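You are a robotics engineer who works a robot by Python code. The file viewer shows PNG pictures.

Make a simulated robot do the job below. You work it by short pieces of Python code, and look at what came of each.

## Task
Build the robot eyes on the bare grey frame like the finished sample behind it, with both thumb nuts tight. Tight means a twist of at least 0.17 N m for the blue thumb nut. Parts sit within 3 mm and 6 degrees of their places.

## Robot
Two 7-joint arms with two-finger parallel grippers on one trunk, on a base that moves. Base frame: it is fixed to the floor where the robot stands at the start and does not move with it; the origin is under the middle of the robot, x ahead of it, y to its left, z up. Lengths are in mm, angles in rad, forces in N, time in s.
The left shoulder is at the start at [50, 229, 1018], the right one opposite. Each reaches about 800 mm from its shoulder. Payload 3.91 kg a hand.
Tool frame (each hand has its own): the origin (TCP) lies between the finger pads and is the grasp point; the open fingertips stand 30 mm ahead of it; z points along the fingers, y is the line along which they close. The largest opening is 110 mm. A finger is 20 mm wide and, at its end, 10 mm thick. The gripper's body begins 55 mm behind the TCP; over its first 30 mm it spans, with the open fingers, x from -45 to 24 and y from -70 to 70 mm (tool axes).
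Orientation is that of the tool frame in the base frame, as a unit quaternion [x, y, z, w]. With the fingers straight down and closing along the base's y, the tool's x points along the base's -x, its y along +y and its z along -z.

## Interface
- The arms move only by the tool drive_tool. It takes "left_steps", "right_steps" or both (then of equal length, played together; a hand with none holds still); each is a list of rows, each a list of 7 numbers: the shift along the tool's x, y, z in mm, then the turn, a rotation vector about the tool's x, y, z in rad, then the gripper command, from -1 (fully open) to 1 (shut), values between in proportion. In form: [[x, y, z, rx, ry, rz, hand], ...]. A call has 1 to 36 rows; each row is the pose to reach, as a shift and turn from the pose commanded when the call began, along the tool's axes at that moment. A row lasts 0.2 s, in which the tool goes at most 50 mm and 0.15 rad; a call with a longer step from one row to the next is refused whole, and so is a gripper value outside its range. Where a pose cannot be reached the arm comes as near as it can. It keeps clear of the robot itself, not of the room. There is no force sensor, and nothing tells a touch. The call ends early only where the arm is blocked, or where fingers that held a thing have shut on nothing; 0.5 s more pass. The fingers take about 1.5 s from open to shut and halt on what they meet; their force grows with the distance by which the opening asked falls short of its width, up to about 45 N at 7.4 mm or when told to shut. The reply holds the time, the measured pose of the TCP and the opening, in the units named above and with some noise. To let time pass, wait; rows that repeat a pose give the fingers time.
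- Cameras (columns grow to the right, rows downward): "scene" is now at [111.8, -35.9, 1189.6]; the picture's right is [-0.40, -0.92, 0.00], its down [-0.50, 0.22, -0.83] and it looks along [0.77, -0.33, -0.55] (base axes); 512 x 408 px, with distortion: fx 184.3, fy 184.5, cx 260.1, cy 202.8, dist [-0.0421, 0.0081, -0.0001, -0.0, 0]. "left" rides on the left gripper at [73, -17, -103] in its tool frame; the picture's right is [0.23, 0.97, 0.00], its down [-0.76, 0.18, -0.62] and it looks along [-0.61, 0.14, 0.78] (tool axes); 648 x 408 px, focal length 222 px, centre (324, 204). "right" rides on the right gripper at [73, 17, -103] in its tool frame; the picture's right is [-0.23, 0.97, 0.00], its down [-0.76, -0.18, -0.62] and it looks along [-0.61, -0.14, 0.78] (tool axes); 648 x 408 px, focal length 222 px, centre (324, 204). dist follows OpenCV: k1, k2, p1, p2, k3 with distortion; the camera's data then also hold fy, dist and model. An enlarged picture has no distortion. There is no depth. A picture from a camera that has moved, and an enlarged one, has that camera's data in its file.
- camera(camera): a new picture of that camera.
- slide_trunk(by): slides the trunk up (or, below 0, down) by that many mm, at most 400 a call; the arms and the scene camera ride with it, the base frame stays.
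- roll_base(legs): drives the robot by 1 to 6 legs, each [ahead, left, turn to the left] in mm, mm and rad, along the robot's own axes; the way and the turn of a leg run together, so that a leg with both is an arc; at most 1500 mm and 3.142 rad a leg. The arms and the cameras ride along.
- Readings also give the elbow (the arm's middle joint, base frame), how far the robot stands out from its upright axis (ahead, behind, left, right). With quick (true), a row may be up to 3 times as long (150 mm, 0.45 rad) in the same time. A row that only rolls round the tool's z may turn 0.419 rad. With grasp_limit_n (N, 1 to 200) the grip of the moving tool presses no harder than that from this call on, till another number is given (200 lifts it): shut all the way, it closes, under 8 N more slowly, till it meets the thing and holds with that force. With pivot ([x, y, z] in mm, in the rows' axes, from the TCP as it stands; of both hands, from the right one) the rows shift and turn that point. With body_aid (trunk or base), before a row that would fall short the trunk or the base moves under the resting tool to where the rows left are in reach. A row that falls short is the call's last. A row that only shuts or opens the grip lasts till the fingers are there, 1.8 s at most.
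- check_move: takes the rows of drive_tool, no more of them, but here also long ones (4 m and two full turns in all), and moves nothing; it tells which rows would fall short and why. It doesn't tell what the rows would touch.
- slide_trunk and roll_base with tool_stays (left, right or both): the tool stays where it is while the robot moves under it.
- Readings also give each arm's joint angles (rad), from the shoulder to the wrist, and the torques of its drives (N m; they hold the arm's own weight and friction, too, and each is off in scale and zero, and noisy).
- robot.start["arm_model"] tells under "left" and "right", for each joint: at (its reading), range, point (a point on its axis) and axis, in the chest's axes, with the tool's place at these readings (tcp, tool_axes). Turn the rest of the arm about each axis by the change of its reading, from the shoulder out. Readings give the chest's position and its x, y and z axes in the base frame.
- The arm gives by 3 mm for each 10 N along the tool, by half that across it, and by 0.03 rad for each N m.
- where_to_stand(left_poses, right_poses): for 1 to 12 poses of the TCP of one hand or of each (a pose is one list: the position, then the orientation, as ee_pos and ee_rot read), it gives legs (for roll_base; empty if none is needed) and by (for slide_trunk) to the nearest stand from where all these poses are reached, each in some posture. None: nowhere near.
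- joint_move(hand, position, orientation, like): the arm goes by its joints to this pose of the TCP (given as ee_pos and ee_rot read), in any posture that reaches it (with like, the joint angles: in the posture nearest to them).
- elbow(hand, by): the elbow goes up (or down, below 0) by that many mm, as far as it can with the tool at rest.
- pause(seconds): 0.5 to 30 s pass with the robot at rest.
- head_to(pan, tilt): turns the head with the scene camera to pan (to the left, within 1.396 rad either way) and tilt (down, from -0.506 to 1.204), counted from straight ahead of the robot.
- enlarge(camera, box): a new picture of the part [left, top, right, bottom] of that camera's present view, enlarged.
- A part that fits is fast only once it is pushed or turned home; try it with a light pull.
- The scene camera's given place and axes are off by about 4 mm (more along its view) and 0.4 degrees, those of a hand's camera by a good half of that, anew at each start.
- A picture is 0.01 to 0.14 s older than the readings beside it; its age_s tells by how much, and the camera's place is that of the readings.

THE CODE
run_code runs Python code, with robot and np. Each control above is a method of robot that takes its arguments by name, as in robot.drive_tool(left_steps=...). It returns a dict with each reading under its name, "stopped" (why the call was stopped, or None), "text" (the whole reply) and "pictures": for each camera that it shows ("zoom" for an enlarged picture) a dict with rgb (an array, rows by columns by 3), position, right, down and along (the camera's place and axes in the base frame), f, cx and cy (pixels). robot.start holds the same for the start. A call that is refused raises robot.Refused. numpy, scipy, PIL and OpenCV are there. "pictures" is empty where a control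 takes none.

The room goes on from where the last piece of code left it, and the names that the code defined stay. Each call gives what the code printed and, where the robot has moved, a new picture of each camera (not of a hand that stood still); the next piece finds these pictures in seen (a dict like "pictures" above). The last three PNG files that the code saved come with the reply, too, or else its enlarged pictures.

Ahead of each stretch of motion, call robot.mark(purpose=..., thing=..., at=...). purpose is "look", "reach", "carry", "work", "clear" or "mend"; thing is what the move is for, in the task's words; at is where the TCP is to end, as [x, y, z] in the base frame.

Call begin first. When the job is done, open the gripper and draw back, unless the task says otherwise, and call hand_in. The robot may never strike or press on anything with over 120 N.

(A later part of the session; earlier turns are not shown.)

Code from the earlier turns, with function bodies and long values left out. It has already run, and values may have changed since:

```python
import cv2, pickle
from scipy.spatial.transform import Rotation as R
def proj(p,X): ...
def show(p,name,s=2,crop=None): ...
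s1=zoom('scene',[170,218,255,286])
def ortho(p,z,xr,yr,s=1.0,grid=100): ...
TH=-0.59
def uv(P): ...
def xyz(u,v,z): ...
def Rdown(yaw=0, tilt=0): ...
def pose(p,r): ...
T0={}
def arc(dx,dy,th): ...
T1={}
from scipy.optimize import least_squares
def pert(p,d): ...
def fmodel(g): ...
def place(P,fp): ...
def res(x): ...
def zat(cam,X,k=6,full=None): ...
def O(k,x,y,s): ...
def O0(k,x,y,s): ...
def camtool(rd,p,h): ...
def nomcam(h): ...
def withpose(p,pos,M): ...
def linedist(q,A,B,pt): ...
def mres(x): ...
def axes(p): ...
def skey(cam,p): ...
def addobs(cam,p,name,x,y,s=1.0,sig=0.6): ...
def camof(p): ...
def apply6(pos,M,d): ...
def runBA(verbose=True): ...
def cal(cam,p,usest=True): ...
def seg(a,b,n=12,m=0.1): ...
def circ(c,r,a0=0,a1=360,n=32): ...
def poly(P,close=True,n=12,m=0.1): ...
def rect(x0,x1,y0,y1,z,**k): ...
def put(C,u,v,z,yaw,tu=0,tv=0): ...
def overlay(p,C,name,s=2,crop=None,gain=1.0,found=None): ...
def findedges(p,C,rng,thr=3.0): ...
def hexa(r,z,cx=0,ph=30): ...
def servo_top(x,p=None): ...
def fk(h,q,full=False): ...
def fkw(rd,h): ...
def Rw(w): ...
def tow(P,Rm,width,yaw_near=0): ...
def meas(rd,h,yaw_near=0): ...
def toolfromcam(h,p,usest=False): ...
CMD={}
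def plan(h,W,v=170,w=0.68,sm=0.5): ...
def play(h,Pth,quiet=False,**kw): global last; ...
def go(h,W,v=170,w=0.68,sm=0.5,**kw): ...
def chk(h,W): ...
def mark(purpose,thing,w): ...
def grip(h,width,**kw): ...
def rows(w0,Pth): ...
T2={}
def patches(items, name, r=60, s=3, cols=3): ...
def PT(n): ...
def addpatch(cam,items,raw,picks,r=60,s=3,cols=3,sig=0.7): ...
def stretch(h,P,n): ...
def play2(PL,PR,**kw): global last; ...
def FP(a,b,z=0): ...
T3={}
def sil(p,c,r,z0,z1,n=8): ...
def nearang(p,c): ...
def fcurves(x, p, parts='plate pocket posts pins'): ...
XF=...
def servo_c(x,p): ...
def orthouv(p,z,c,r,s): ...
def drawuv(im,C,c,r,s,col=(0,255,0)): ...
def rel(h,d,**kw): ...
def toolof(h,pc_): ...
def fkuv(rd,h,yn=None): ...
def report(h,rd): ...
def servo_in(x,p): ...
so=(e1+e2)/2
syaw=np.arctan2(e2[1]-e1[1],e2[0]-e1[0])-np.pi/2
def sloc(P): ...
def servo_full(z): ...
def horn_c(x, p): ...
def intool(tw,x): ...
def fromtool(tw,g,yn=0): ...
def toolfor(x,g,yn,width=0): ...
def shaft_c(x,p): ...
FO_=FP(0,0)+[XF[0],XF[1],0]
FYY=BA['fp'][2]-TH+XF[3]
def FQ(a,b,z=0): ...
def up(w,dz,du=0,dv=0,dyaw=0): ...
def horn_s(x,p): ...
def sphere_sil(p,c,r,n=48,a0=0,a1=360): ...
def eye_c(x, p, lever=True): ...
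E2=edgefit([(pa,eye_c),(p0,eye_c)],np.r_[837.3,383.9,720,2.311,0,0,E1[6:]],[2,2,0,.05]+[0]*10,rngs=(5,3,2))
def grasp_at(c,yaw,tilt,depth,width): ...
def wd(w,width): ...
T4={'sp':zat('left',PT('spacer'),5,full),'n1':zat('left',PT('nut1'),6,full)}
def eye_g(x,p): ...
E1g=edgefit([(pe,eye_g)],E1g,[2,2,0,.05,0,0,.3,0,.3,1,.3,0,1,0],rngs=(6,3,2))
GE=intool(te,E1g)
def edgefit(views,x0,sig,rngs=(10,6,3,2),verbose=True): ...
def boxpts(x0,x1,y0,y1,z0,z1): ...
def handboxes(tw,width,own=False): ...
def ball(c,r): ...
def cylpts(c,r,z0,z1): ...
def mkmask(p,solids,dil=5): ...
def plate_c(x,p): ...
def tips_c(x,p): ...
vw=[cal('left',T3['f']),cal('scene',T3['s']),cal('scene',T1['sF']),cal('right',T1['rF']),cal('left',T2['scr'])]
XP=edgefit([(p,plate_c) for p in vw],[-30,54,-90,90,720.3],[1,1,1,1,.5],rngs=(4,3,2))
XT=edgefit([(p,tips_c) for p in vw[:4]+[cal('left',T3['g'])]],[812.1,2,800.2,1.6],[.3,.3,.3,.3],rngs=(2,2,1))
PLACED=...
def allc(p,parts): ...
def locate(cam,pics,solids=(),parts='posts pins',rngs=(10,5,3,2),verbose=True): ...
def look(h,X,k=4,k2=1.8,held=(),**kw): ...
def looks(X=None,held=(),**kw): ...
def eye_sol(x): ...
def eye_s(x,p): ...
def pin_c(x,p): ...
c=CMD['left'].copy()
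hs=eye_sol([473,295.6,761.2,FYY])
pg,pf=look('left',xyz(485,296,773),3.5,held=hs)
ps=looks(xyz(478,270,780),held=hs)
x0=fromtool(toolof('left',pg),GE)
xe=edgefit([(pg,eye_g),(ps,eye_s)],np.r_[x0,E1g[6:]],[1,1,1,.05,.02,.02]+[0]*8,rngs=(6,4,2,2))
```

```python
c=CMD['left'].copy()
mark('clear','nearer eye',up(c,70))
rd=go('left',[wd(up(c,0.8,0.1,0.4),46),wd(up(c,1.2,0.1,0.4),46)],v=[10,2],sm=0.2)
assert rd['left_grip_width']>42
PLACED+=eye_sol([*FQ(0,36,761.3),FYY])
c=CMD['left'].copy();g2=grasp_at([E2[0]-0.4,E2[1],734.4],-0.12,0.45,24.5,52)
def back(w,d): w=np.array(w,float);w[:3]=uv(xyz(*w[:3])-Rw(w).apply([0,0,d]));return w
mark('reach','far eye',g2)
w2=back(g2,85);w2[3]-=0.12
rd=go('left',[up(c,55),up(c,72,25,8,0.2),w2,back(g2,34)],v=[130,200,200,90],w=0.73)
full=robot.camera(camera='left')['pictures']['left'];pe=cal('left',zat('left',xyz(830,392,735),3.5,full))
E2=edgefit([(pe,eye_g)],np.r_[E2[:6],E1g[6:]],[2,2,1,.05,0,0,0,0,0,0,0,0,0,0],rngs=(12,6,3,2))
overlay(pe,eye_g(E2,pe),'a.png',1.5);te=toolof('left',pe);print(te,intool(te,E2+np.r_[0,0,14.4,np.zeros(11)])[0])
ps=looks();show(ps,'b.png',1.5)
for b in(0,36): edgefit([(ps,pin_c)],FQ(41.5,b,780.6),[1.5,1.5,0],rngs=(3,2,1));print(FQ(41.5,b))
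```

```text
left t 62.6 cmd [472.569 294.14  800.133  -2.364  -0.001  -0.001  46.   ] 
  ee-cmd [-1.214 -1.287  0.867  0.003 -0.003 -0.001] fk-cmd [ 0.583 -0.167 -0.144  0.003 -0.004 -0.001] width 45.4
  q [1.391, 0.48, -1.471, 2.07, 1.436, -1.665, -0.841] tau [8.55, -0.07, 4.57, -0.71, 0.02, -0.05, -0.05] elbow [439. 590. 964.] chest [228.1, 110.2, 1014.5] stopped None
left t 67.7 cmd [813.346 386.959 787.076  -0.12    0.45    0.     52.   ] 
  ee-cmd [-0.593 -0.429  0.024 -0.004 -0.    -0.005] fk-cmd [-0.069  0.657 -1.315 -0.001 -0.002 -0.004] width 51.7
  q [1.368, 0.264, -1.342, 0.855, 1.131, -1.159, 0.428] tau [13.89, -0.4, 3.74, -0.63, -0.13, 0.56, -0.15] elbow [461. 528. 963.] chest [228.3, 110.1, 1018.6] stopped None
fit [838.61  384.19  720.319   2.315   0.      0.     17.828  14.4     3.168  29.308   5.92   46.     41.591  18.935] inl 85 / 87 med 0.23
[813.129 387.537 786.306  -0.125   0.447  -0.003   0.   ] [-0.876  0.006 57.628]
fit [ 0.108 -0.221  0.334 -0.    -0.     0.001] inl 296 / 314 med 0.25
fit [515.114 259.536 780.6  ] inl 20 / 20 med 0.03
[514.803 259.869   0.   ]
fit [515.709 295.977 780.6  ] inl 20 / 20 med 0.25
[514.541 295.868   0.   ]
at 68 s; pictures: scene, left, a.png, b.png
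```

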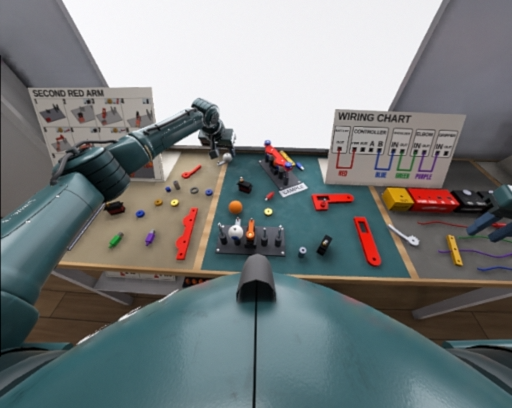

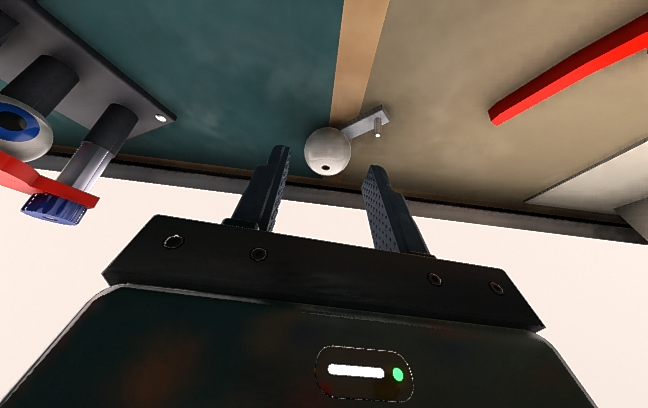

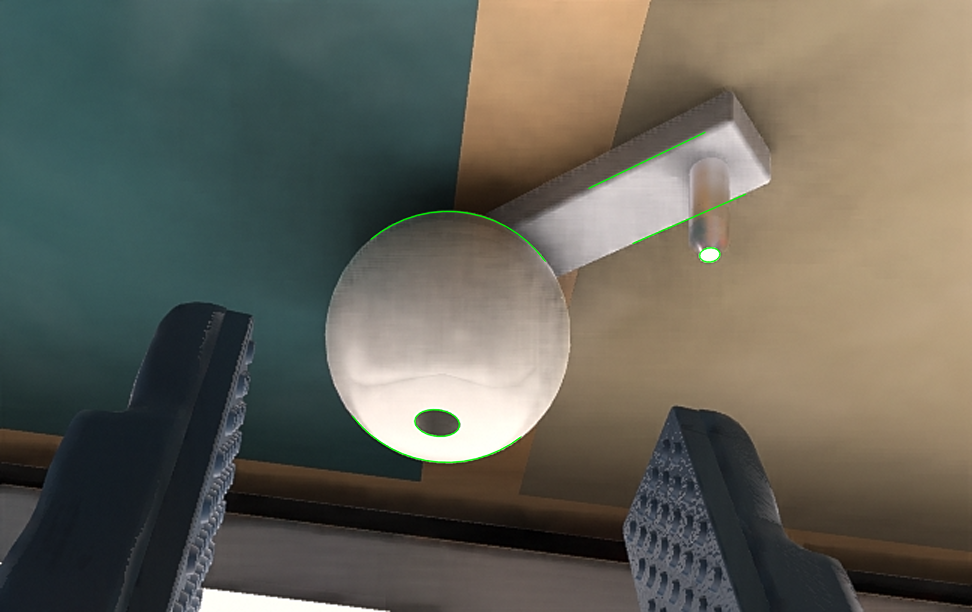

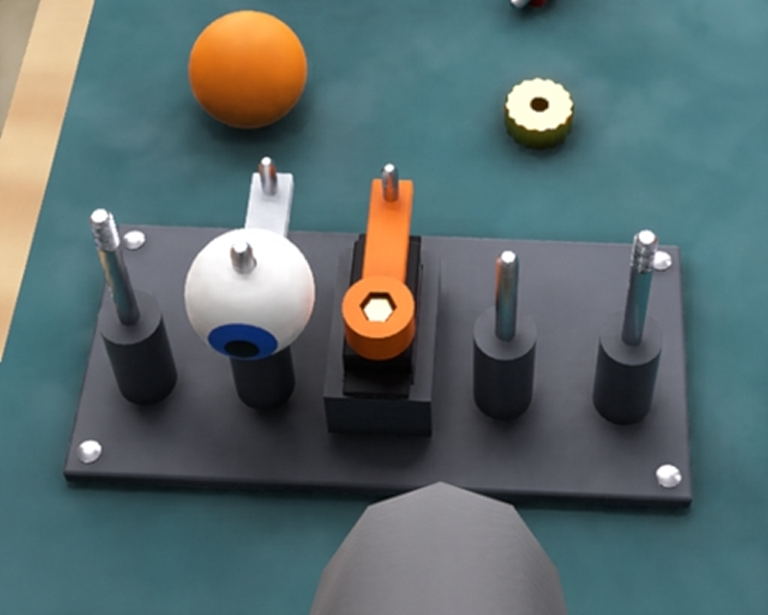

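```python
c=CMD['left'].copy()
rd=go('left',[back(c,-33.2)],v=55,sm=0.4)
rd=grip('left',0,grasp_limit_n=30)
full=robot.camera(camera='left')['pictures']['left'];pe=cal('left',zat('left',xyz(830,392,735),3.5,full))
E2g=edgefit([(pe,eye_g)],E2,[2,2,1,.05,0.03,0.03,0,0,0,0,0,0,0,0],rngs=(14,7,3,2))
overlay(pe,eye_g(E2g,pe),'a.png',1.3);te=toolof('left',pe);print(te);GE2=intool(te,E2g);print(GE2[0])
tw=toolfor([*FQ(0,-36,804.5),FYY-0.006,0,0],GE2,-2.3);print(tw)
```

```text
left t 69.2 cmd [827.683 385.231 757.181  -0.12    0.45    0.     52.   ] 
  ee-cmd [ 0.853  0.195  0.419 -0.006  0.001 -0.001] fk-cmd [ 0.303 -0.158  1.256 -0.004 -0.    -0.003] width 51.7
  q [1.34, 0.171, -1.33, 0.665, 1.134, -1.084, 0.333] tau [14.13, -0.15, 2.91, 0.06, -0.11, 0.44, -0.07] elbow [466. 498. 953.] chest [228.4, 110.1, 1018.6] stopped None
left t 70.4 cmd [827.683 385.231 757.181  -0.12    0.45    0.      0.   ] 
  ee-cmd [ 0.742  0.361  0.219  0.005 -0.    -0.002] fk-cmd [ 0.073  0.199  1.017  0.005 -0.001 -0.002] width 34.5
  q [1.34, 0.171, -1.332, 0.667, 1.129, -1.086, 0.346] tau [13.88, -0.96, 2.89, -0.3, -0.09, 0.42, -0.11] elbow [466. 498. 953.] chest [228.4, 110.1, 1018.6] stopped None
fit [838.485 383.93  721.091   2.324   0.003   0.003  17.828  14.4     3.168  29.308   5.92   46.     41.591  18.935] inl 80 / 87 med 0.24
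[827.339 385.391 758.771  -0.115   0.449  -0.004   0.   ]
[ 6.217 -0.029 38.827]
[482.412 230.714 842.142  -2.437   0.452  -0.007   0.   ]
at 70 s; pictures: scene, left, a.png
```

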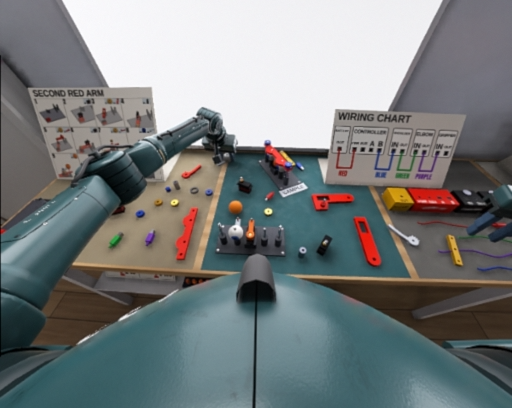

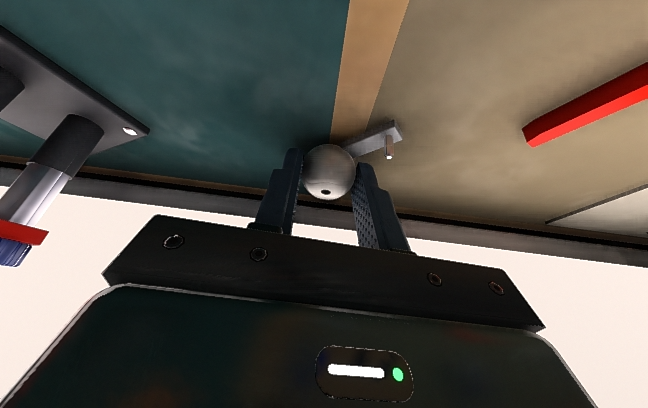

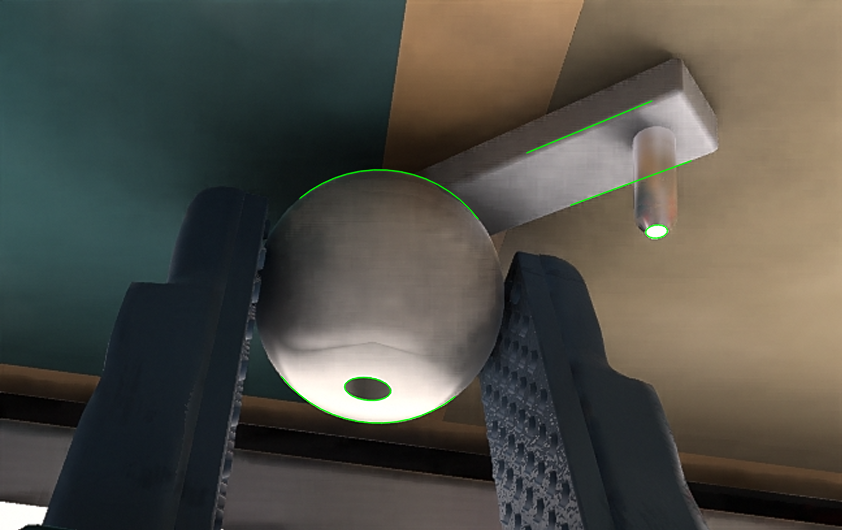

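```python
E2g[4:6]=0;GE2=intool(te,E2g);tw=toolfor([*FQ(0,-36,804.3),FYY-0.006,0,0],GE2,-2.3)
c=CMD['left'].copy()
mark('carry','far eye',up(tw,-43))
rd=go('left',[up(c,40,-8),up(c,110,-70,-15,-0.42),up(tw,26,6,2,0.08),up(tw,12),tw],v=[110,200,220,80,30],w=0.72)
hs=eye_sol([*FQ(0,-36,804.3),FYY])
pg,pf=look('left',xyz(485,224,812),3.2,held=hs);ps=looks(xyz(478,255,790),held=hs)
x0=fromtool(toolof('left',pg),GE2);print('pred',x0,'target',FQ(0,-36))
xe=edgefit([(pg,eye_g),(ps,eye_s)],np.r_[x0,E1g[6:]],[1,1,1,.05,.02,.02]+[0]*8,rngs=(6,4,2,2))
overlay(pg,eye_g(xe,pg)+allc(pg,'posts pins'),'a.png',1.5);overlay(ps,eye_s(xe,ps),'b.png',1.5)
```

```text
left t 75.3 cmd [482.248 230.708 841.981  -2.438   0.449  -0.004   0.   ] 
  ee-cmd [ 0.546  0.124  0.319 -0.     0.002  0.002] fk-cmd [ 0.472 -0.69   0.753  0.002  0.003 -0.001] width 34.3
  q [1.306, 0.368, -1.272, 1.777, 1.775, -1.616, -1.086] tau [9.72, -1.84, 5.16, -0.51, 0.25, 0.24, -0.16] elbow [447. 558. 944.] chest [227.4, 109.6, 1017.5] stopped None
fit [-0.073 -0.703 -0.098  0.001 -0.001 -0.001] inl 165 / 189 med 0.28
tool [484.145 231.36  842.206  -2.439   0.449  -0.006   0.   ] vs cmd [ 1.896  0.652  0.225 -0.001  0.    -0.002]
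fit [-0.008 -0.165 -0.061 -0.    -0.     0.001] inl 278 / 292 med 0.24
pred [475.399 224.273 804.529  -0.      0.001   0.001] target [473.566 223.568   0.   ]
fit [474.776 223.855 804.131  -0.011   0.004   0.006  17.828  14.4     3.168  29.308   5.92   46.     41.591  18.935] inl 112 / 134 med 0.27
at 75 s; pictures: scene, left, a.png, b.png
```

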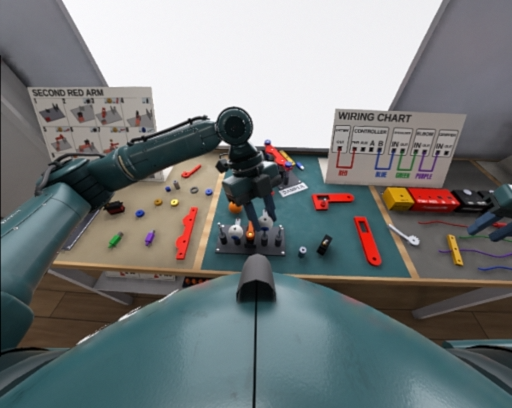

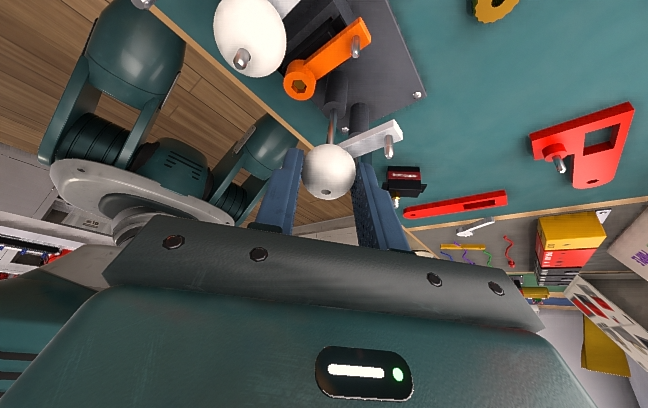

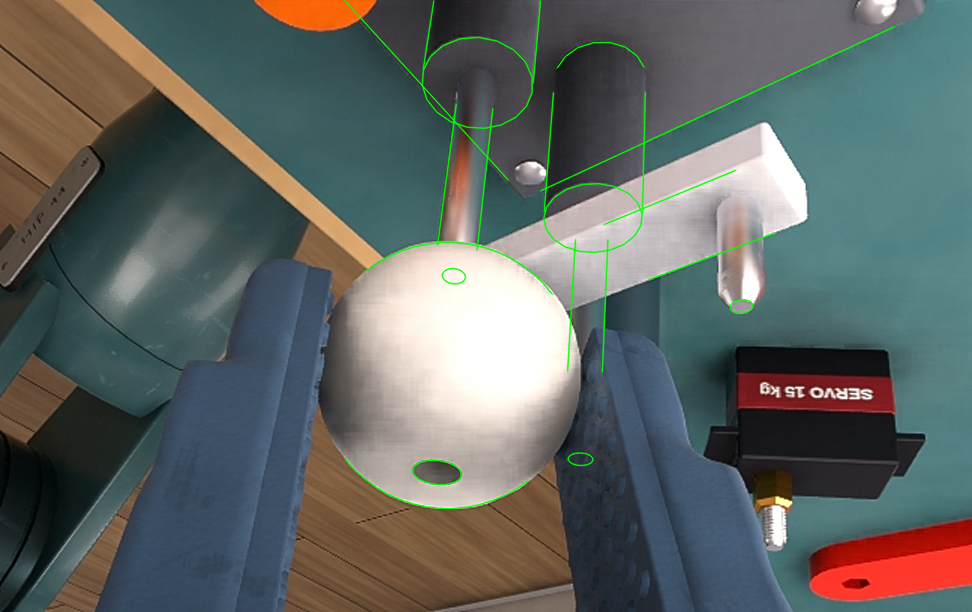

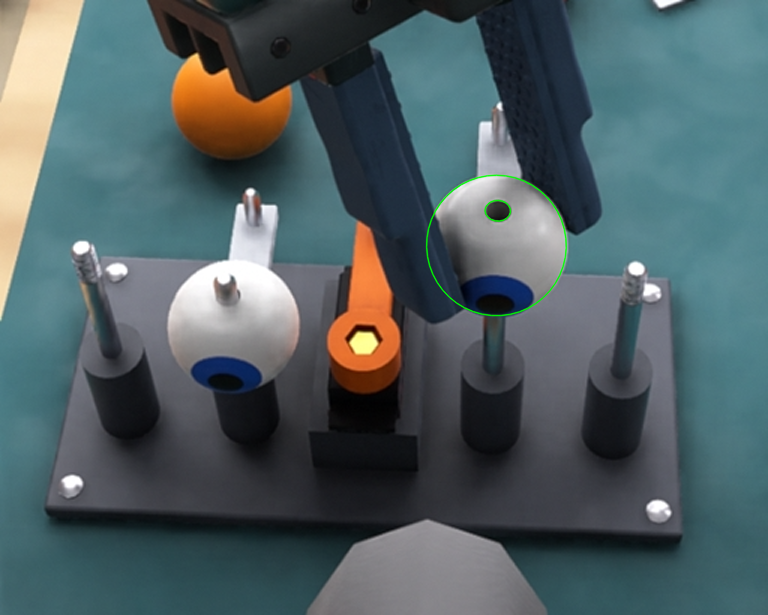

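```python
GE2=intool(toolof('left',pg),xe)
c=CMD['left'].copy()
rd=go('left',[up(c,-2,-0.9,-0.3,0.012),up(c,-8.5,-0.9,-0.3,0.012)],v=9,sm=0.2)
hs=eye_sol([*FQ(0,-36,796),FYY])
pg,pf=look('left',xyz(485,224,804),3.2,held=hs);ps=looks(xyz(478,255,790),held=hs)
x0=fromtool(toolof('left',pg),GE2);print('pred',x0,'target',FQ(0,-36))
xe=edgefit([(pg,eye_g),(ps,eye_s)],np.r_[x0,E1g[6:]],[1,1,1,.05,.02,.02]+[0]*8,rngs=(6,4,2,2))
overlay(pg,eye_g(xe,pg)+allc(pg,'posts pins'),'a.png',1.2)
```

```text
left t 76.7 cmd [481.348 230.408 833.481  -2.426   0.449  -0.004   0.   ] 
  ee-cmd [-0.301  0.338  0.819  0.005  0.002 -0.002] fk-cmd [ 0.392 -0.464  1.487  0.004  0.002 -0.001] width 34.3
  q [1.292, 0.374, -1.281, 1.785, 1.758, -1.6, -1.077] tau [10.39, -0.65, 5.55, -0.34, 0.31, 0.36, -0.07] elbow [447. 560. 943.] chest [227.4, 109.6, 1017.5] stopped None
fit [-0.125  0.348 -0.897  0.001 -0.    -0.001] inl 128 / 149 med 0.26
tool [482.485 230.946 834.215  -2.423   0.448  -0.005   0.   ] vs cmd [ 1.137  0.538  0.734  0.002 -0.001 -0.001]
fit [-0.044 -0.225 -0.066 -0.001 -0.     0.001] inl 269 / 282 med 0.25
pred [473.284 223.291 796.129   0.005   0.003   0.005] target [473.566 223.568   0.   ]
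fit [473.675 223.485 796.313   0.014   0.002  -0.002  17.828  14.4     3.168  29.308   5.92   46.     41.591  18.935] inl 112 / 131 med 0.27
at 77 s; pictures: scene, left, a.png
```

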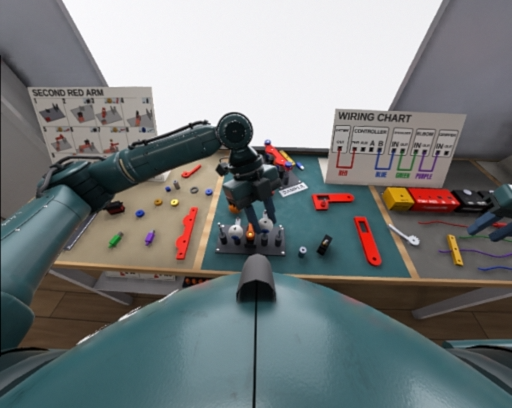

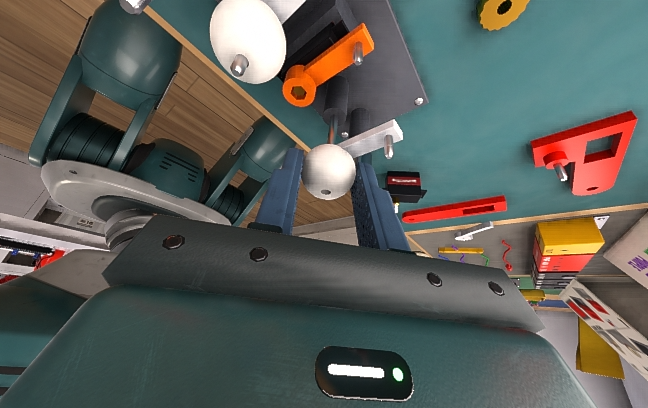

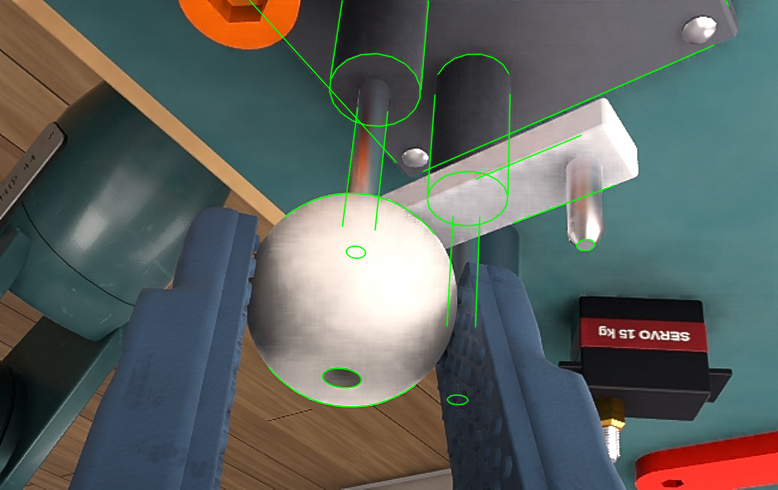

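```python
c=CMD['left'].copy()
rd=go('left',[up(c,-35.3,0,0,-0.005)],v=30,sm=0.4)
hs=eye_sol([*FQ(0,-36,761.3),FYY])
pg,pf=look('left',xyz(485,224,770),3.2,held=hs);ps=looks(xyz(478,255,780),held=hs)
x0=fromtool(toolof('left',pg),GE2);print('pred',x0,'target',FQ(0,-36))
xe=edgefit([(pg,eye_g),(ps,eye_s)],np.r_[x0,E1g[6:]],[1,1,1,.05,.02,.02]+[0]*8,rngs=(6,4,2,2))
overlay(pg,eye_g(xe,pg),'a.png',1.2);show(ps,'b.png',1.5)
```

```text
left t 78.6 cmd [481.348 230.408 798.181  -2.431   0.449  -0.004   0.   ] 
  ee-cmd [ 0.337  0.283  1.919 -0.003  0.002 -0.001] fk-cmd [-0.009  0.569  2.401 -0.003  0.001  0.002] width 34.3
  q [1.243, 0.382, -1.333, 1.775, 1.702, -1.548, -1.127] tau [9.6, -1.07, 5.04, -0.03, 0.2, 0.16, -0.18] elbow [443. 563. 926.] chest [228.0, 110.4, 1018.2] stopped None
fit [ 0.509  0.818 -1.501  0.002 -0.001 -0.001] inl 105 / 115 med 0.31
tool [482.577 231.613 800.073  -2.433   0.448  -0.004   0.   ] vs cmd [ 1.229  1.204  1.892 -0.002 -0.     0.   ]
fit [ 0.019 -0.17  -0.03  -0.    -0.     0.001] inl 235 / 254 med 0.25
pred [473.318 224.016 761.989  -0.005   0.003   0.005] target [473.566 223.568   0.   ]
fit [473.279 223.966 761.934  -0.005  -0.      0.004  17.828  14.4     3.168  29.308   5.92   46.     41.591  18.935] inl 94 / 131 med 0.53
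at 79 s; pictures: scene, left, a.png, b.png
```

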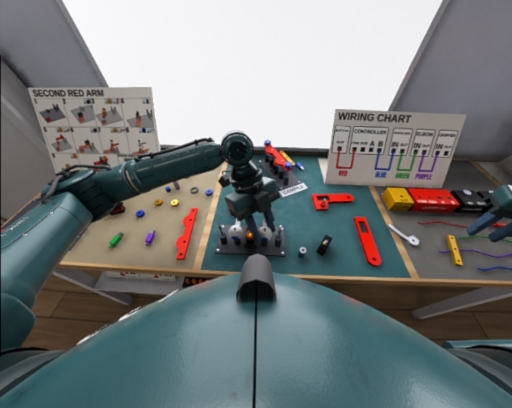

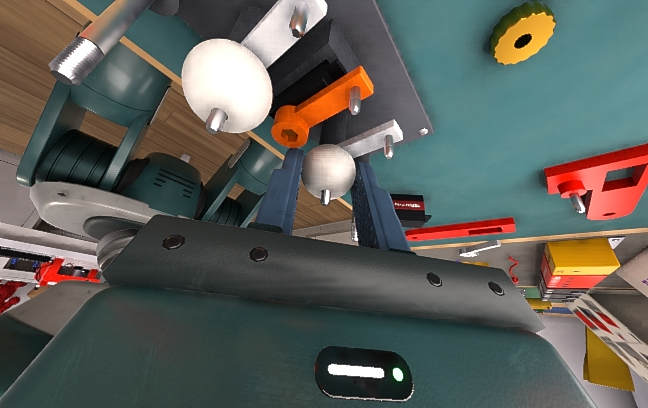

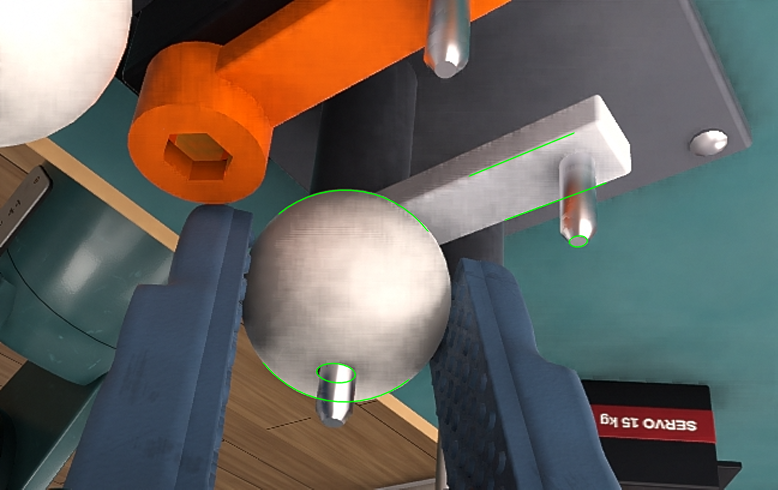

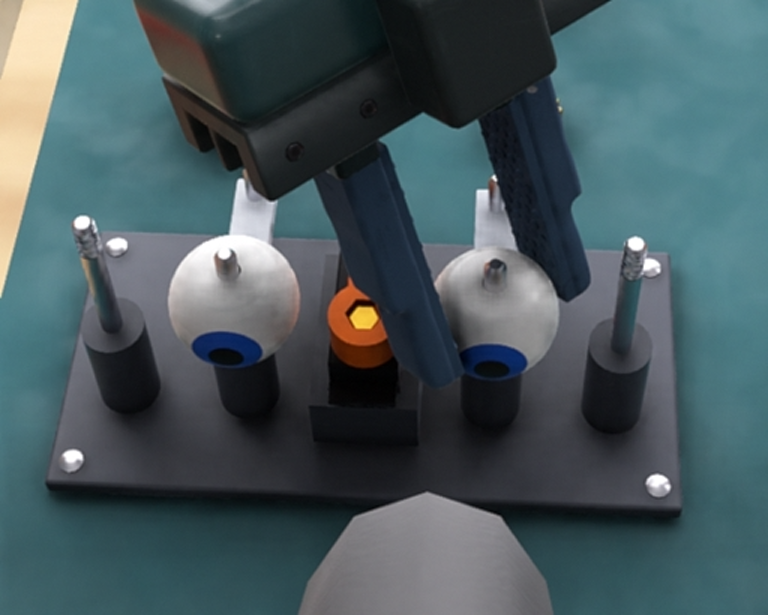

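```python
fullr=robot.camera(camera='right')['pictures']['right'];pr_=cal('right',zat('right',xyz(478,-295,728),3.5,fullr))
def link_c(x,p):
    # u,v,z,yaw,tu,tv, half len, half w, thick, hole r, pitch
    cl=(R.from_euler('z',TH+x[3]).inv()).apply(p['position']-xyz(*x[:3]));L,W,T=x[6:9];zz=lambda o:0.2 if o else T-0.2
    C=[circ([s*x[10],0,T],x[9],n=20) for s in(-1,0,1)]
    for s in(1,-1): C+=[seg((-L,s*W,zz(s*cl[1]>7)),(L,s*W,zz(s*cl[1]>7)),20,0.04),seg((s*L,-W,zz(s*cl[0]>43)),(s*L,W,zz(s*cl[0]>43)),6,0.15)]
    return put(C,*x[:6])
pr0=cal('right',T1['rY'])
XL=edgefit([(pr_,link_c)],[480.5,-294,720,-0.356,0,0,43,7,8,3,36],[3,3,0,.05,0,0,1,1,3,.5,0.1],rngs=(16,8,4,2))
XL0=edgefit([(pr0,link_c)],XL,[3,3,0,.05,0,0,.2,.2,3,.1,0.1],rngs=(10,6,4,2))
overlay(pr_,link_c(XL,pr_),'a.png',1.5);overlay(pr0,link_c(XL0,pr0),'b.png',2.5,crop=(100,50,350,300));print(toolof('right',pr_))
def cyl_c(x,p):
    # u,v,z,yaw,tu,tv,r,h,hole r
    c=xyz(x[0],x[1],0);na=nearang(p,c)-np.degrees(TH+x[3]);D=np.linalg.norm((p['position']-c)[:2]);b=np.degrees(np.arccos(x[6]/D))
    e=lambda a,z:(x[6]*np.cos(np.radians(a)),x[6]*np.sin(np.radians(a)),z)
    return put([circ([0,0,x[7]],x[6],n=32),circ([0,0,x[7]],x[8],n=20),circ([0,0,0],x[6],na-70,na+70,12)]+[seg(e(na+s*b,0),e(na+s*b,x[7]),10) for s in(1,-1)],*x[:6])
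vw=[cal('left',T4['sp']),cal('left',T1['lC']),cal('scene',T1['sServo'])]
SPL=edgefit([(p,cyl_c) for p in vw[1:]],[672.4,531.4,720,0,0,0,8,31.5,3.3],[1,1,0,0,0,0,1,1,.5],rngs=(5,3,2))
SPR=edgefit([(p,cyl_c) for p in (cal('left',T3['f']),cal('right',T0['r1']),cal('scene',s1))],[447.2,127.3,720,0,0,0,8,31.5,3.3],[1,1,0,0,0,0,1,1,.5],rngs=(5,3,2))
p=cal('left',T1['ls']);sp=uv(put([np.array([[0,-72,0.]])],so[0],so[1],0,syaw)[0][0])
overlay(p,cyl_c([sp[0],sp[1],761.2,0,0,0,*SPL[6:]],p)+cyl_c([sp[0],sp[1],761.2+SPL[7]+8,0,0,0,12,10,3],p),'c.png',3,crop=(0,30,280,200))
```

```text
fit [ 478.686 -292.819  720.      -0.341    0.       0.      44.99     7.02     7.166    3.056   36.006] inl 106 / 112 med 0.04
fit [ 479.386 -291.358  720.      -0.34     0.       0.      45.391    7.114    8.458    2.994   35.921] inl 105 / 111 med 0.17
[ 477.817 -295.548  829.812   -0.357    0.       0.006    0.   ]
fit [673.079 531.419 720.      0.      0.      0.      7.966  31.401   2.914] inl 164 / 168 med 0.25
fit [447.062 127.359 720.      0.      0.      0.      8.004  31.346   3.098] inl 242 / 252 med 0.26
at 79 s; pictures: a.png, b.png, c.png
```

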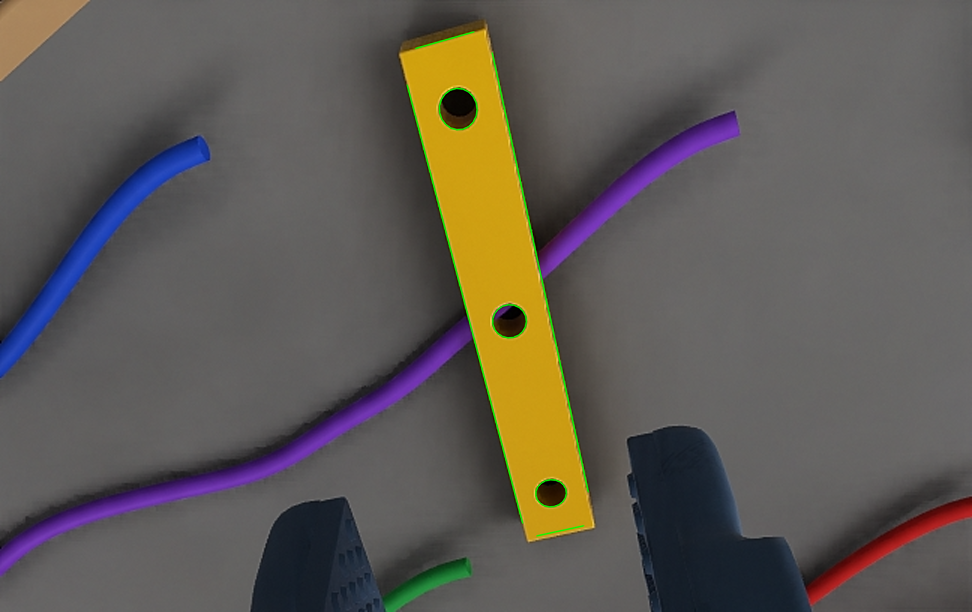

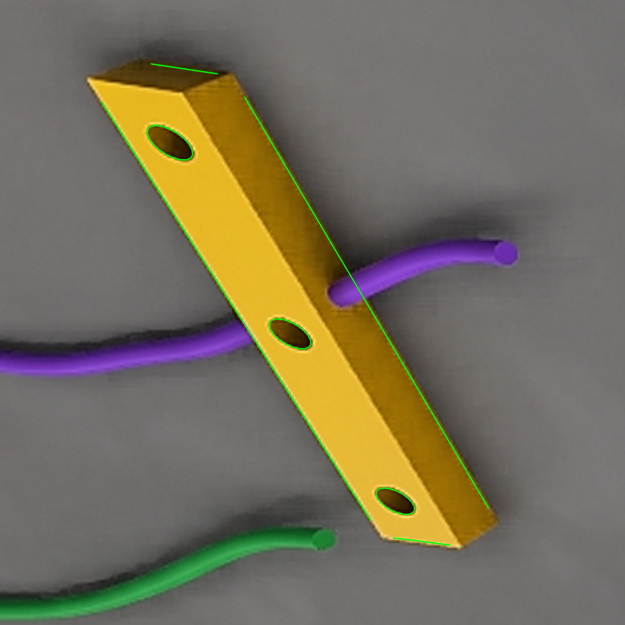

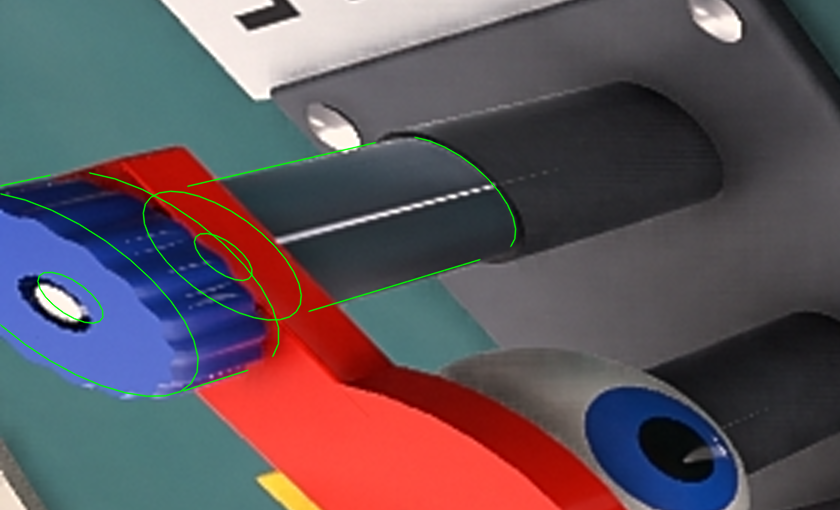

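```python
c=CMD['left'].copy()
mark('clear','far eye',back(c,70))
rd=go('left',[wd(up(c,0.8,0,0.3,0.004),46),wd(up(c,1.2,0,0.3,0.004),46)],v=[10,2],sm=0.2)
assert rd['left_grip_width']>42
PLACED+=eye_sol([*FQ(0,-36,761.3),FYY])
c=CMD['left'].copy();gs=np.array([SPL[0],SPL[1],765.5,-1.75,0,0,32])
b1=back(c,50);b2=up(back(c,70),12,15,15,0.12);b2[4]=0.4
PL=plan('left',[b1,b2,up(gs,80,-12,-18),up(gs,28)],v=[130,200,220,90])
cr=CMD['right'].copy();gl=np.array([480.6,-293.2,751.6,-0.341,0,-0.003,34])
PR=stretch('right',plan('right',[up(gl,40),gl],v=[80,45]),len(PL))
mark('reach','yellow link and left spacer',gl)
rd=play2(PL,PR)
fullr=robot.camera(camera='right')['pictures']['right'];pr_=cal('right',zat('right',xyz(474,-292,728),2.6,fullr))
XL=edgefit([(pr_,link_c)],np.r_[XL[:6],45,7,8,3.05,36],[3,3,2,.05,0,0,0,0,0,0,0],rngs=(10,6,4,2));print(toolof('right',pr_))
overlay(pr_,link_c(XL,pr_),'a.png',1.3)
ps=looks();show(ps,'b.png',1.5)
for b in(-36,0,36): edgefit([(ps,pin_c)],FQ(42,b,780.6),[1.5,1.5,0],rngs=(3,2,1));print(FQ(41.5,b))
```

```text
left t 80.2 cmd [481.348 230.708 799.381  -2.427   0.449  -0.004  46.   ] 
  ee-cmd [ 0.447  0.538  0.219  0.003 -0.     0.003] fk-cmd [0.166 1.081 0.022 0.006 0.001 0.   ] width 46.4
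  q [1.239, 0.386, -1.332, 1.778, 1.698, -1.545, -1.117] tau [9.62, -1.99, 5.12, -0.82, 0.28, 0.11, -0.26] elbow [437. 563. 930.] chest [228.1, 110.4, 1018.2] stopped None
left t 83.8 cmd [673.079 531.419 793.5    -1.75    0.      0.     32.   ] 
  ee-cmd [ 0.043  0.386  0.9    0.001  0.003 -0.003] fk-cmd [ 0.066 -0.089  1.545  0.002  0.001 -0.002] width 32.7
  q [1.384, 0.714, -1.36, 1.264, 1.412, -1.613, -1.272] tau [11.8, 0.61, 4.62, -0.5, -0.08, 0.02, -0.16] elbow [399. 650. 976.] chest [228.1, 110.3, 1017.9] stopped None
right t 83.8 cmd [ 480.6   -293.2    751.6     -0.341    0.      -0.003   34.   ] 
  ee-cmd [-3.026 -0.559 -0.5   -0.003  0.004 -0.001] fk-cmd [-2.395  0.369  0.261 -0.001  0.005 -0.001] width 35.1
  q [1.25, 1.698, -1.529, 1.798, 1.541, -1.29, 0.503] tau [5.39, 3.93, 6.61, 0.3, 0.11, -0.09, 0.02] elbow [ 190. -317. 1027.] chest [228.1, 110.3, 1017.9] stopped None
fit [ 477.904 -293.335  719.691   -0.342    0.       0.      45.       7.       8.       3.05    36.   ] inl 99 / 112 med 0.2
[ 477.959 -292.988  751.665   -0.34     0.003   -0.003    0.   ]
fit [ 0.171 -0.169  0.124 -0.    -0.     0.001] inl 241 / 256 med 0.26
fit [515.69  224.304 780.6  ] inl 20 / 20 med 0.21
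[515.065 223.87    0.   ]
fit [515.237 259.561 780.6  ] inl 20 / 20 med 0.0
[514.803 259.869   0.   ]
fit [515.828 296.012 780.6  ] inl 20 / 20 med 0.25
[514.541 295.868   0.   ]
at 84 s; pictures: scene, right, left, a.png, b.png
```

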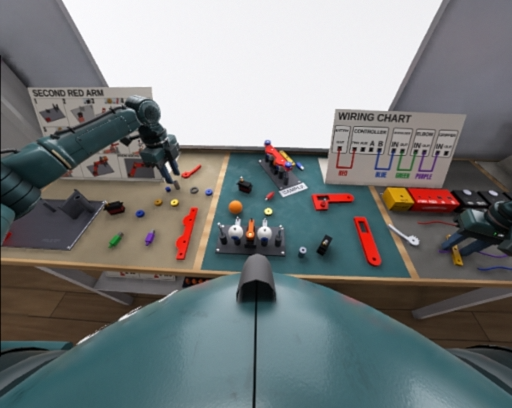

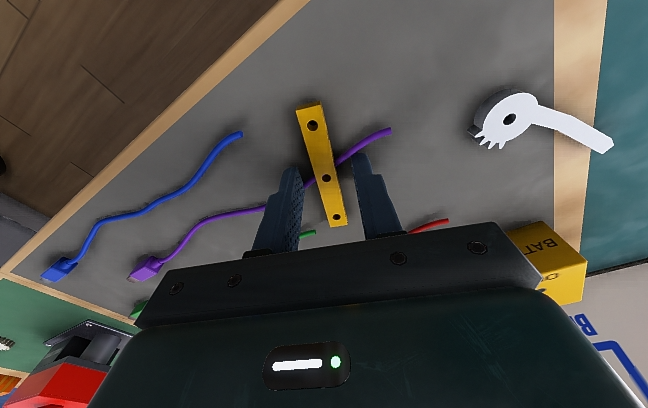

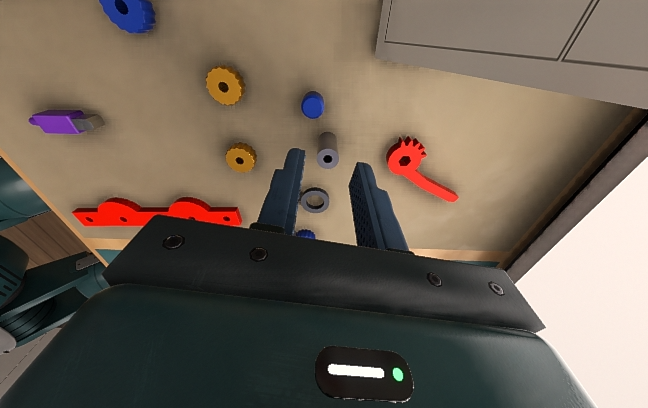

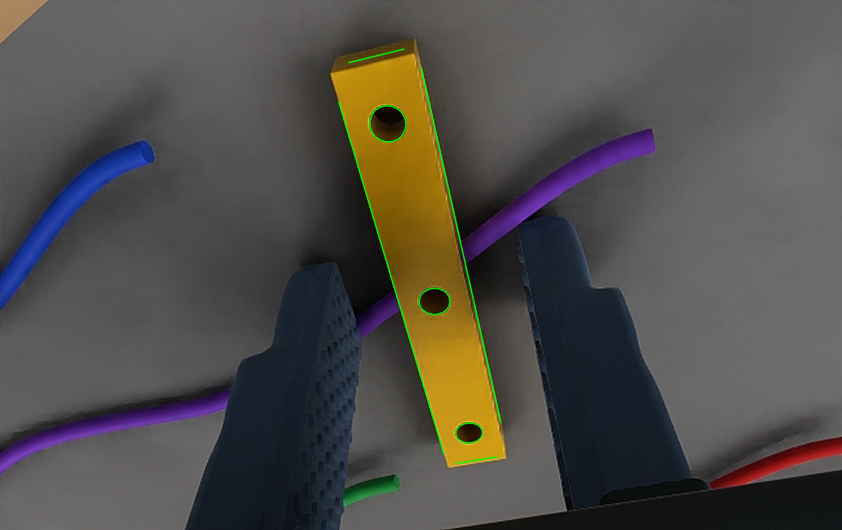

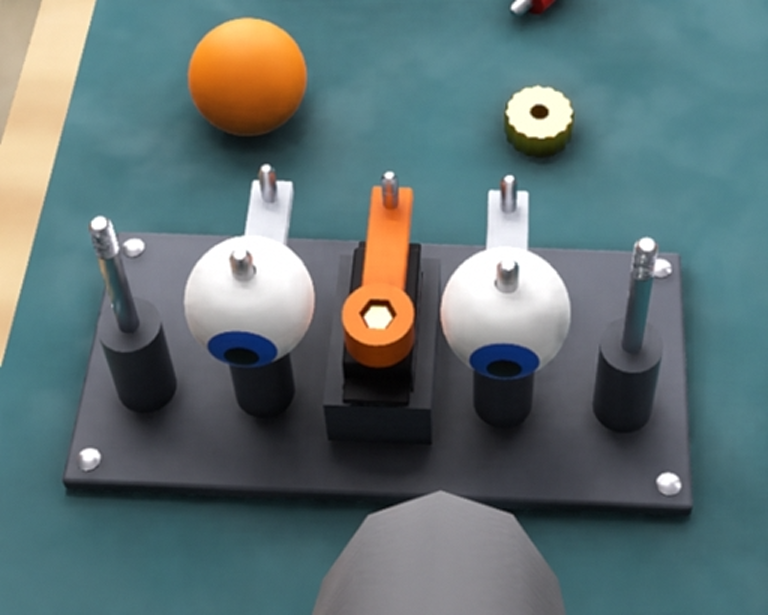

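```python
mark('reach','yellow link',CMD['right'])
rd=grip('right',0,grasp_limit_n=30)
fullr=robot.camera(camera='right')['pictures']['right'];pr_=cal('right',zat('right',xyz(474,-292,728),2.6,fullr));tr=toolof('right',pr_)
pr_['_mask']=mkmask(pr_,handboxes(tr,rd['right_grip_width'],True),1)
XL=edgefit([(pr_,link_c)],XL,[3,3,0.5,.05,0,0,1,0,0,0,0],rngs=(10,6,4,2));GL=intool(tr,XL);print(tr,GL[0])
overlay(pr_,link_c(XL,pr_),'c.png',1.2)
assert 11<rd['right_grip_width']<16
tw=toolfor([*FQ(41.6,0,785.5),FYY+np.pi/2,0,0],GL,1.5);print(tw)
c=CMD['right'].copy()
mark('carry','yellow link',up(tw,-19))
rd=go('right',[up(c,45),up(c,112,5,70,0.3),up(tw,48,0,-14,-0.05),up(tw,18),tw],v=[110,200,230,90,35],w=0.72)
def link_sol(x): return [put([boxpts(-45,45,-7,7,0,8)],*x[:4])[0]]
hs=link_sol([*FQ(41.6,0,785.5),FYY+np.pi/2])
pg,pf=look('right',xyz(512,255,790),2.6,held=hs);ps=looks(xyz(485,260,785),held=hs)
x0=fromtool(toolof('right',pg),GL,1.5);print('pred',x0,'target',FQ(41.5,0))
xl=edgefit([(pg,link_c),(ps,link_c)],np.r_[x0,XL[6:]],[1,1,1,.02,.01,.01]+[0]*5,rngs=(6,4,2,2))
overlay(pg,link_c(xl,pg)+allc(pg,'posts pins'),'a.png',1.7);overlay(ps,link_c(xl,ps),'b.png',1.5)
```

```text
right t 85.2 cmd [ 480.6   -293.2    751.6     -0.341    0.      -0.003    0.   ] 
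  ee-cmd [-3.109 -0.615 -0.5   -0.003  0.004 -0.001] fk-cmd [-2.931  0.082 -0.293 -0.     0.004 -0.003] width 13.4
  q [1.25, 1.698, -1.531, 1.798, 1.539, -1.29, 0.503] tau [5.41, 3.27, 6.23, -0.57, 0.06, -0.05, 0.05] elbow [ 190. -317. 1027.] chest [228.1, 110.4, 1017.9] stopped None
fit [ 477.947 -293.255  719.791   -0.342    0.       0.      43.994    7.       8.       3.05    36.   ] inl 74 / 79 med 0.22
[ 477.867 -293.065  751.668   -0.34     0.003   -0.003    0.   ] [-0.045 -0.053 31.878]
[514.752 259.729 817.377   1.579   0.003  -0.003   0.   ]
right t 90.0 cmd [514.752 259.729 817.377   1.579   0.003  -0.003   0.   ] 
  ee-cmd [ 1.187 -1.29   0.223 -0.007 -0.002  0.   ] fk-cmd [-1.049 -0.871  0.207 -0.006 -0.001  0.003] width 13.4
  q [1.45, 0.225, -1.475, 1.763, 1.468, -1.658, 0.01] tau [14.11, -0.02, 6.94, 0.7, 0.04, -0.06, 0.07] elbow [498. -43. 983.] chest [227.6, 109.8, 1017.9] stopped None
fit [ 0.613  0.072  0.739 -0.    -0.003 -0.001] inl 79 / 101 med 0.46
tool [514.57  259.03  815.778   1.572  -0.001  -0.004   0.   ] vs cmd [-0.182 -0.699 -1.599 -0.007 -0.004 -0.   ]
fit [ 0.185 -0.187 -0.278 -0.    -0.     0.001] inl 242 / 259 med 0.26
pred [514.737 259.055 783.901   1.571  -0.004  -0.   ] target [514.803 259.869   0.   ]
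fit [514.752 258.234 785.215   1.569  -0.02   -0.007  43.994   7.      8.      3.05   36.   ] inl 83 / 125 med 0.48
at 90 s; pictures: scene, right, c.png, a.png, b.png
```

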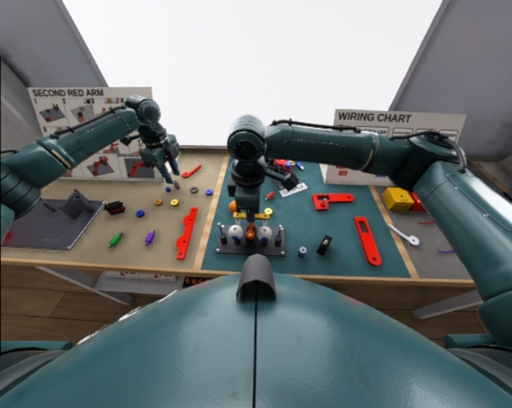

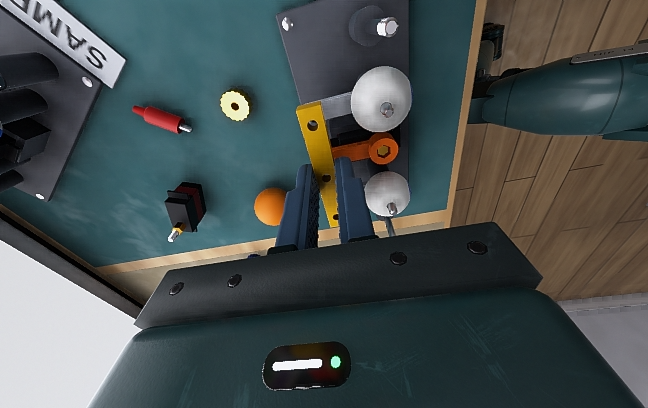

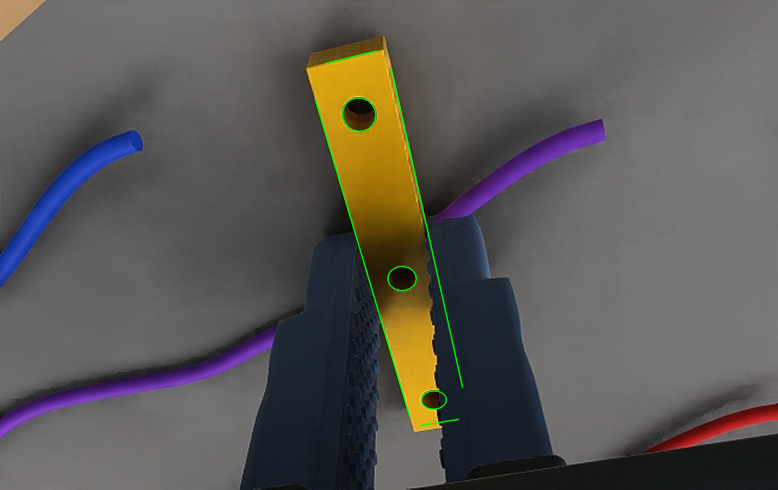

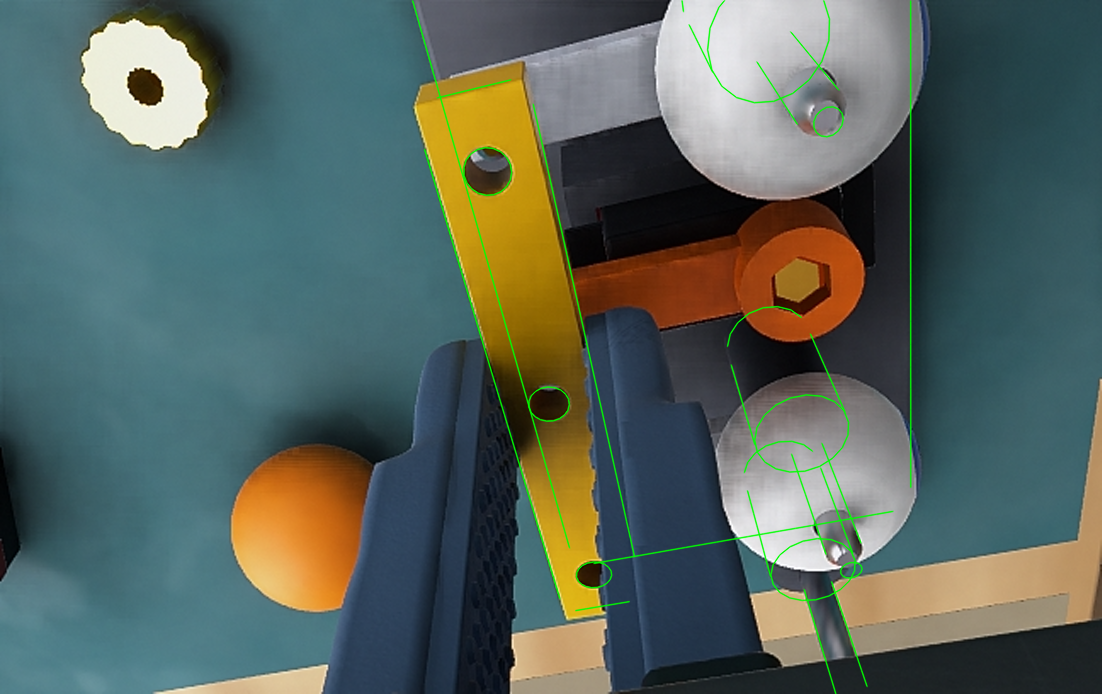

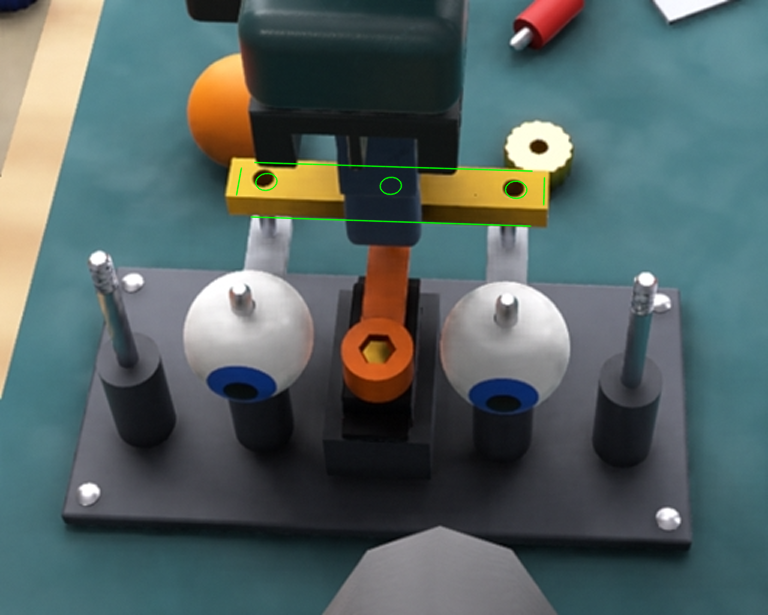

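```python
fullr=robot.camera(camera='right')['pictures']['right']
nm=['tR','eR','eL','sBR','gold2','sv2','sscr','sscr2']
raw=[zat('right',PT(n),6,fullr) for n in nm];its=[(n,cal('right',p),PT(n)) for n,p in zip(nm,raw)]
patches(its,'a.png');show(ps,'b.png',4,crop=(130,90,390,180))
```

```text
at 90 s; pictures: a.png, b.png
```

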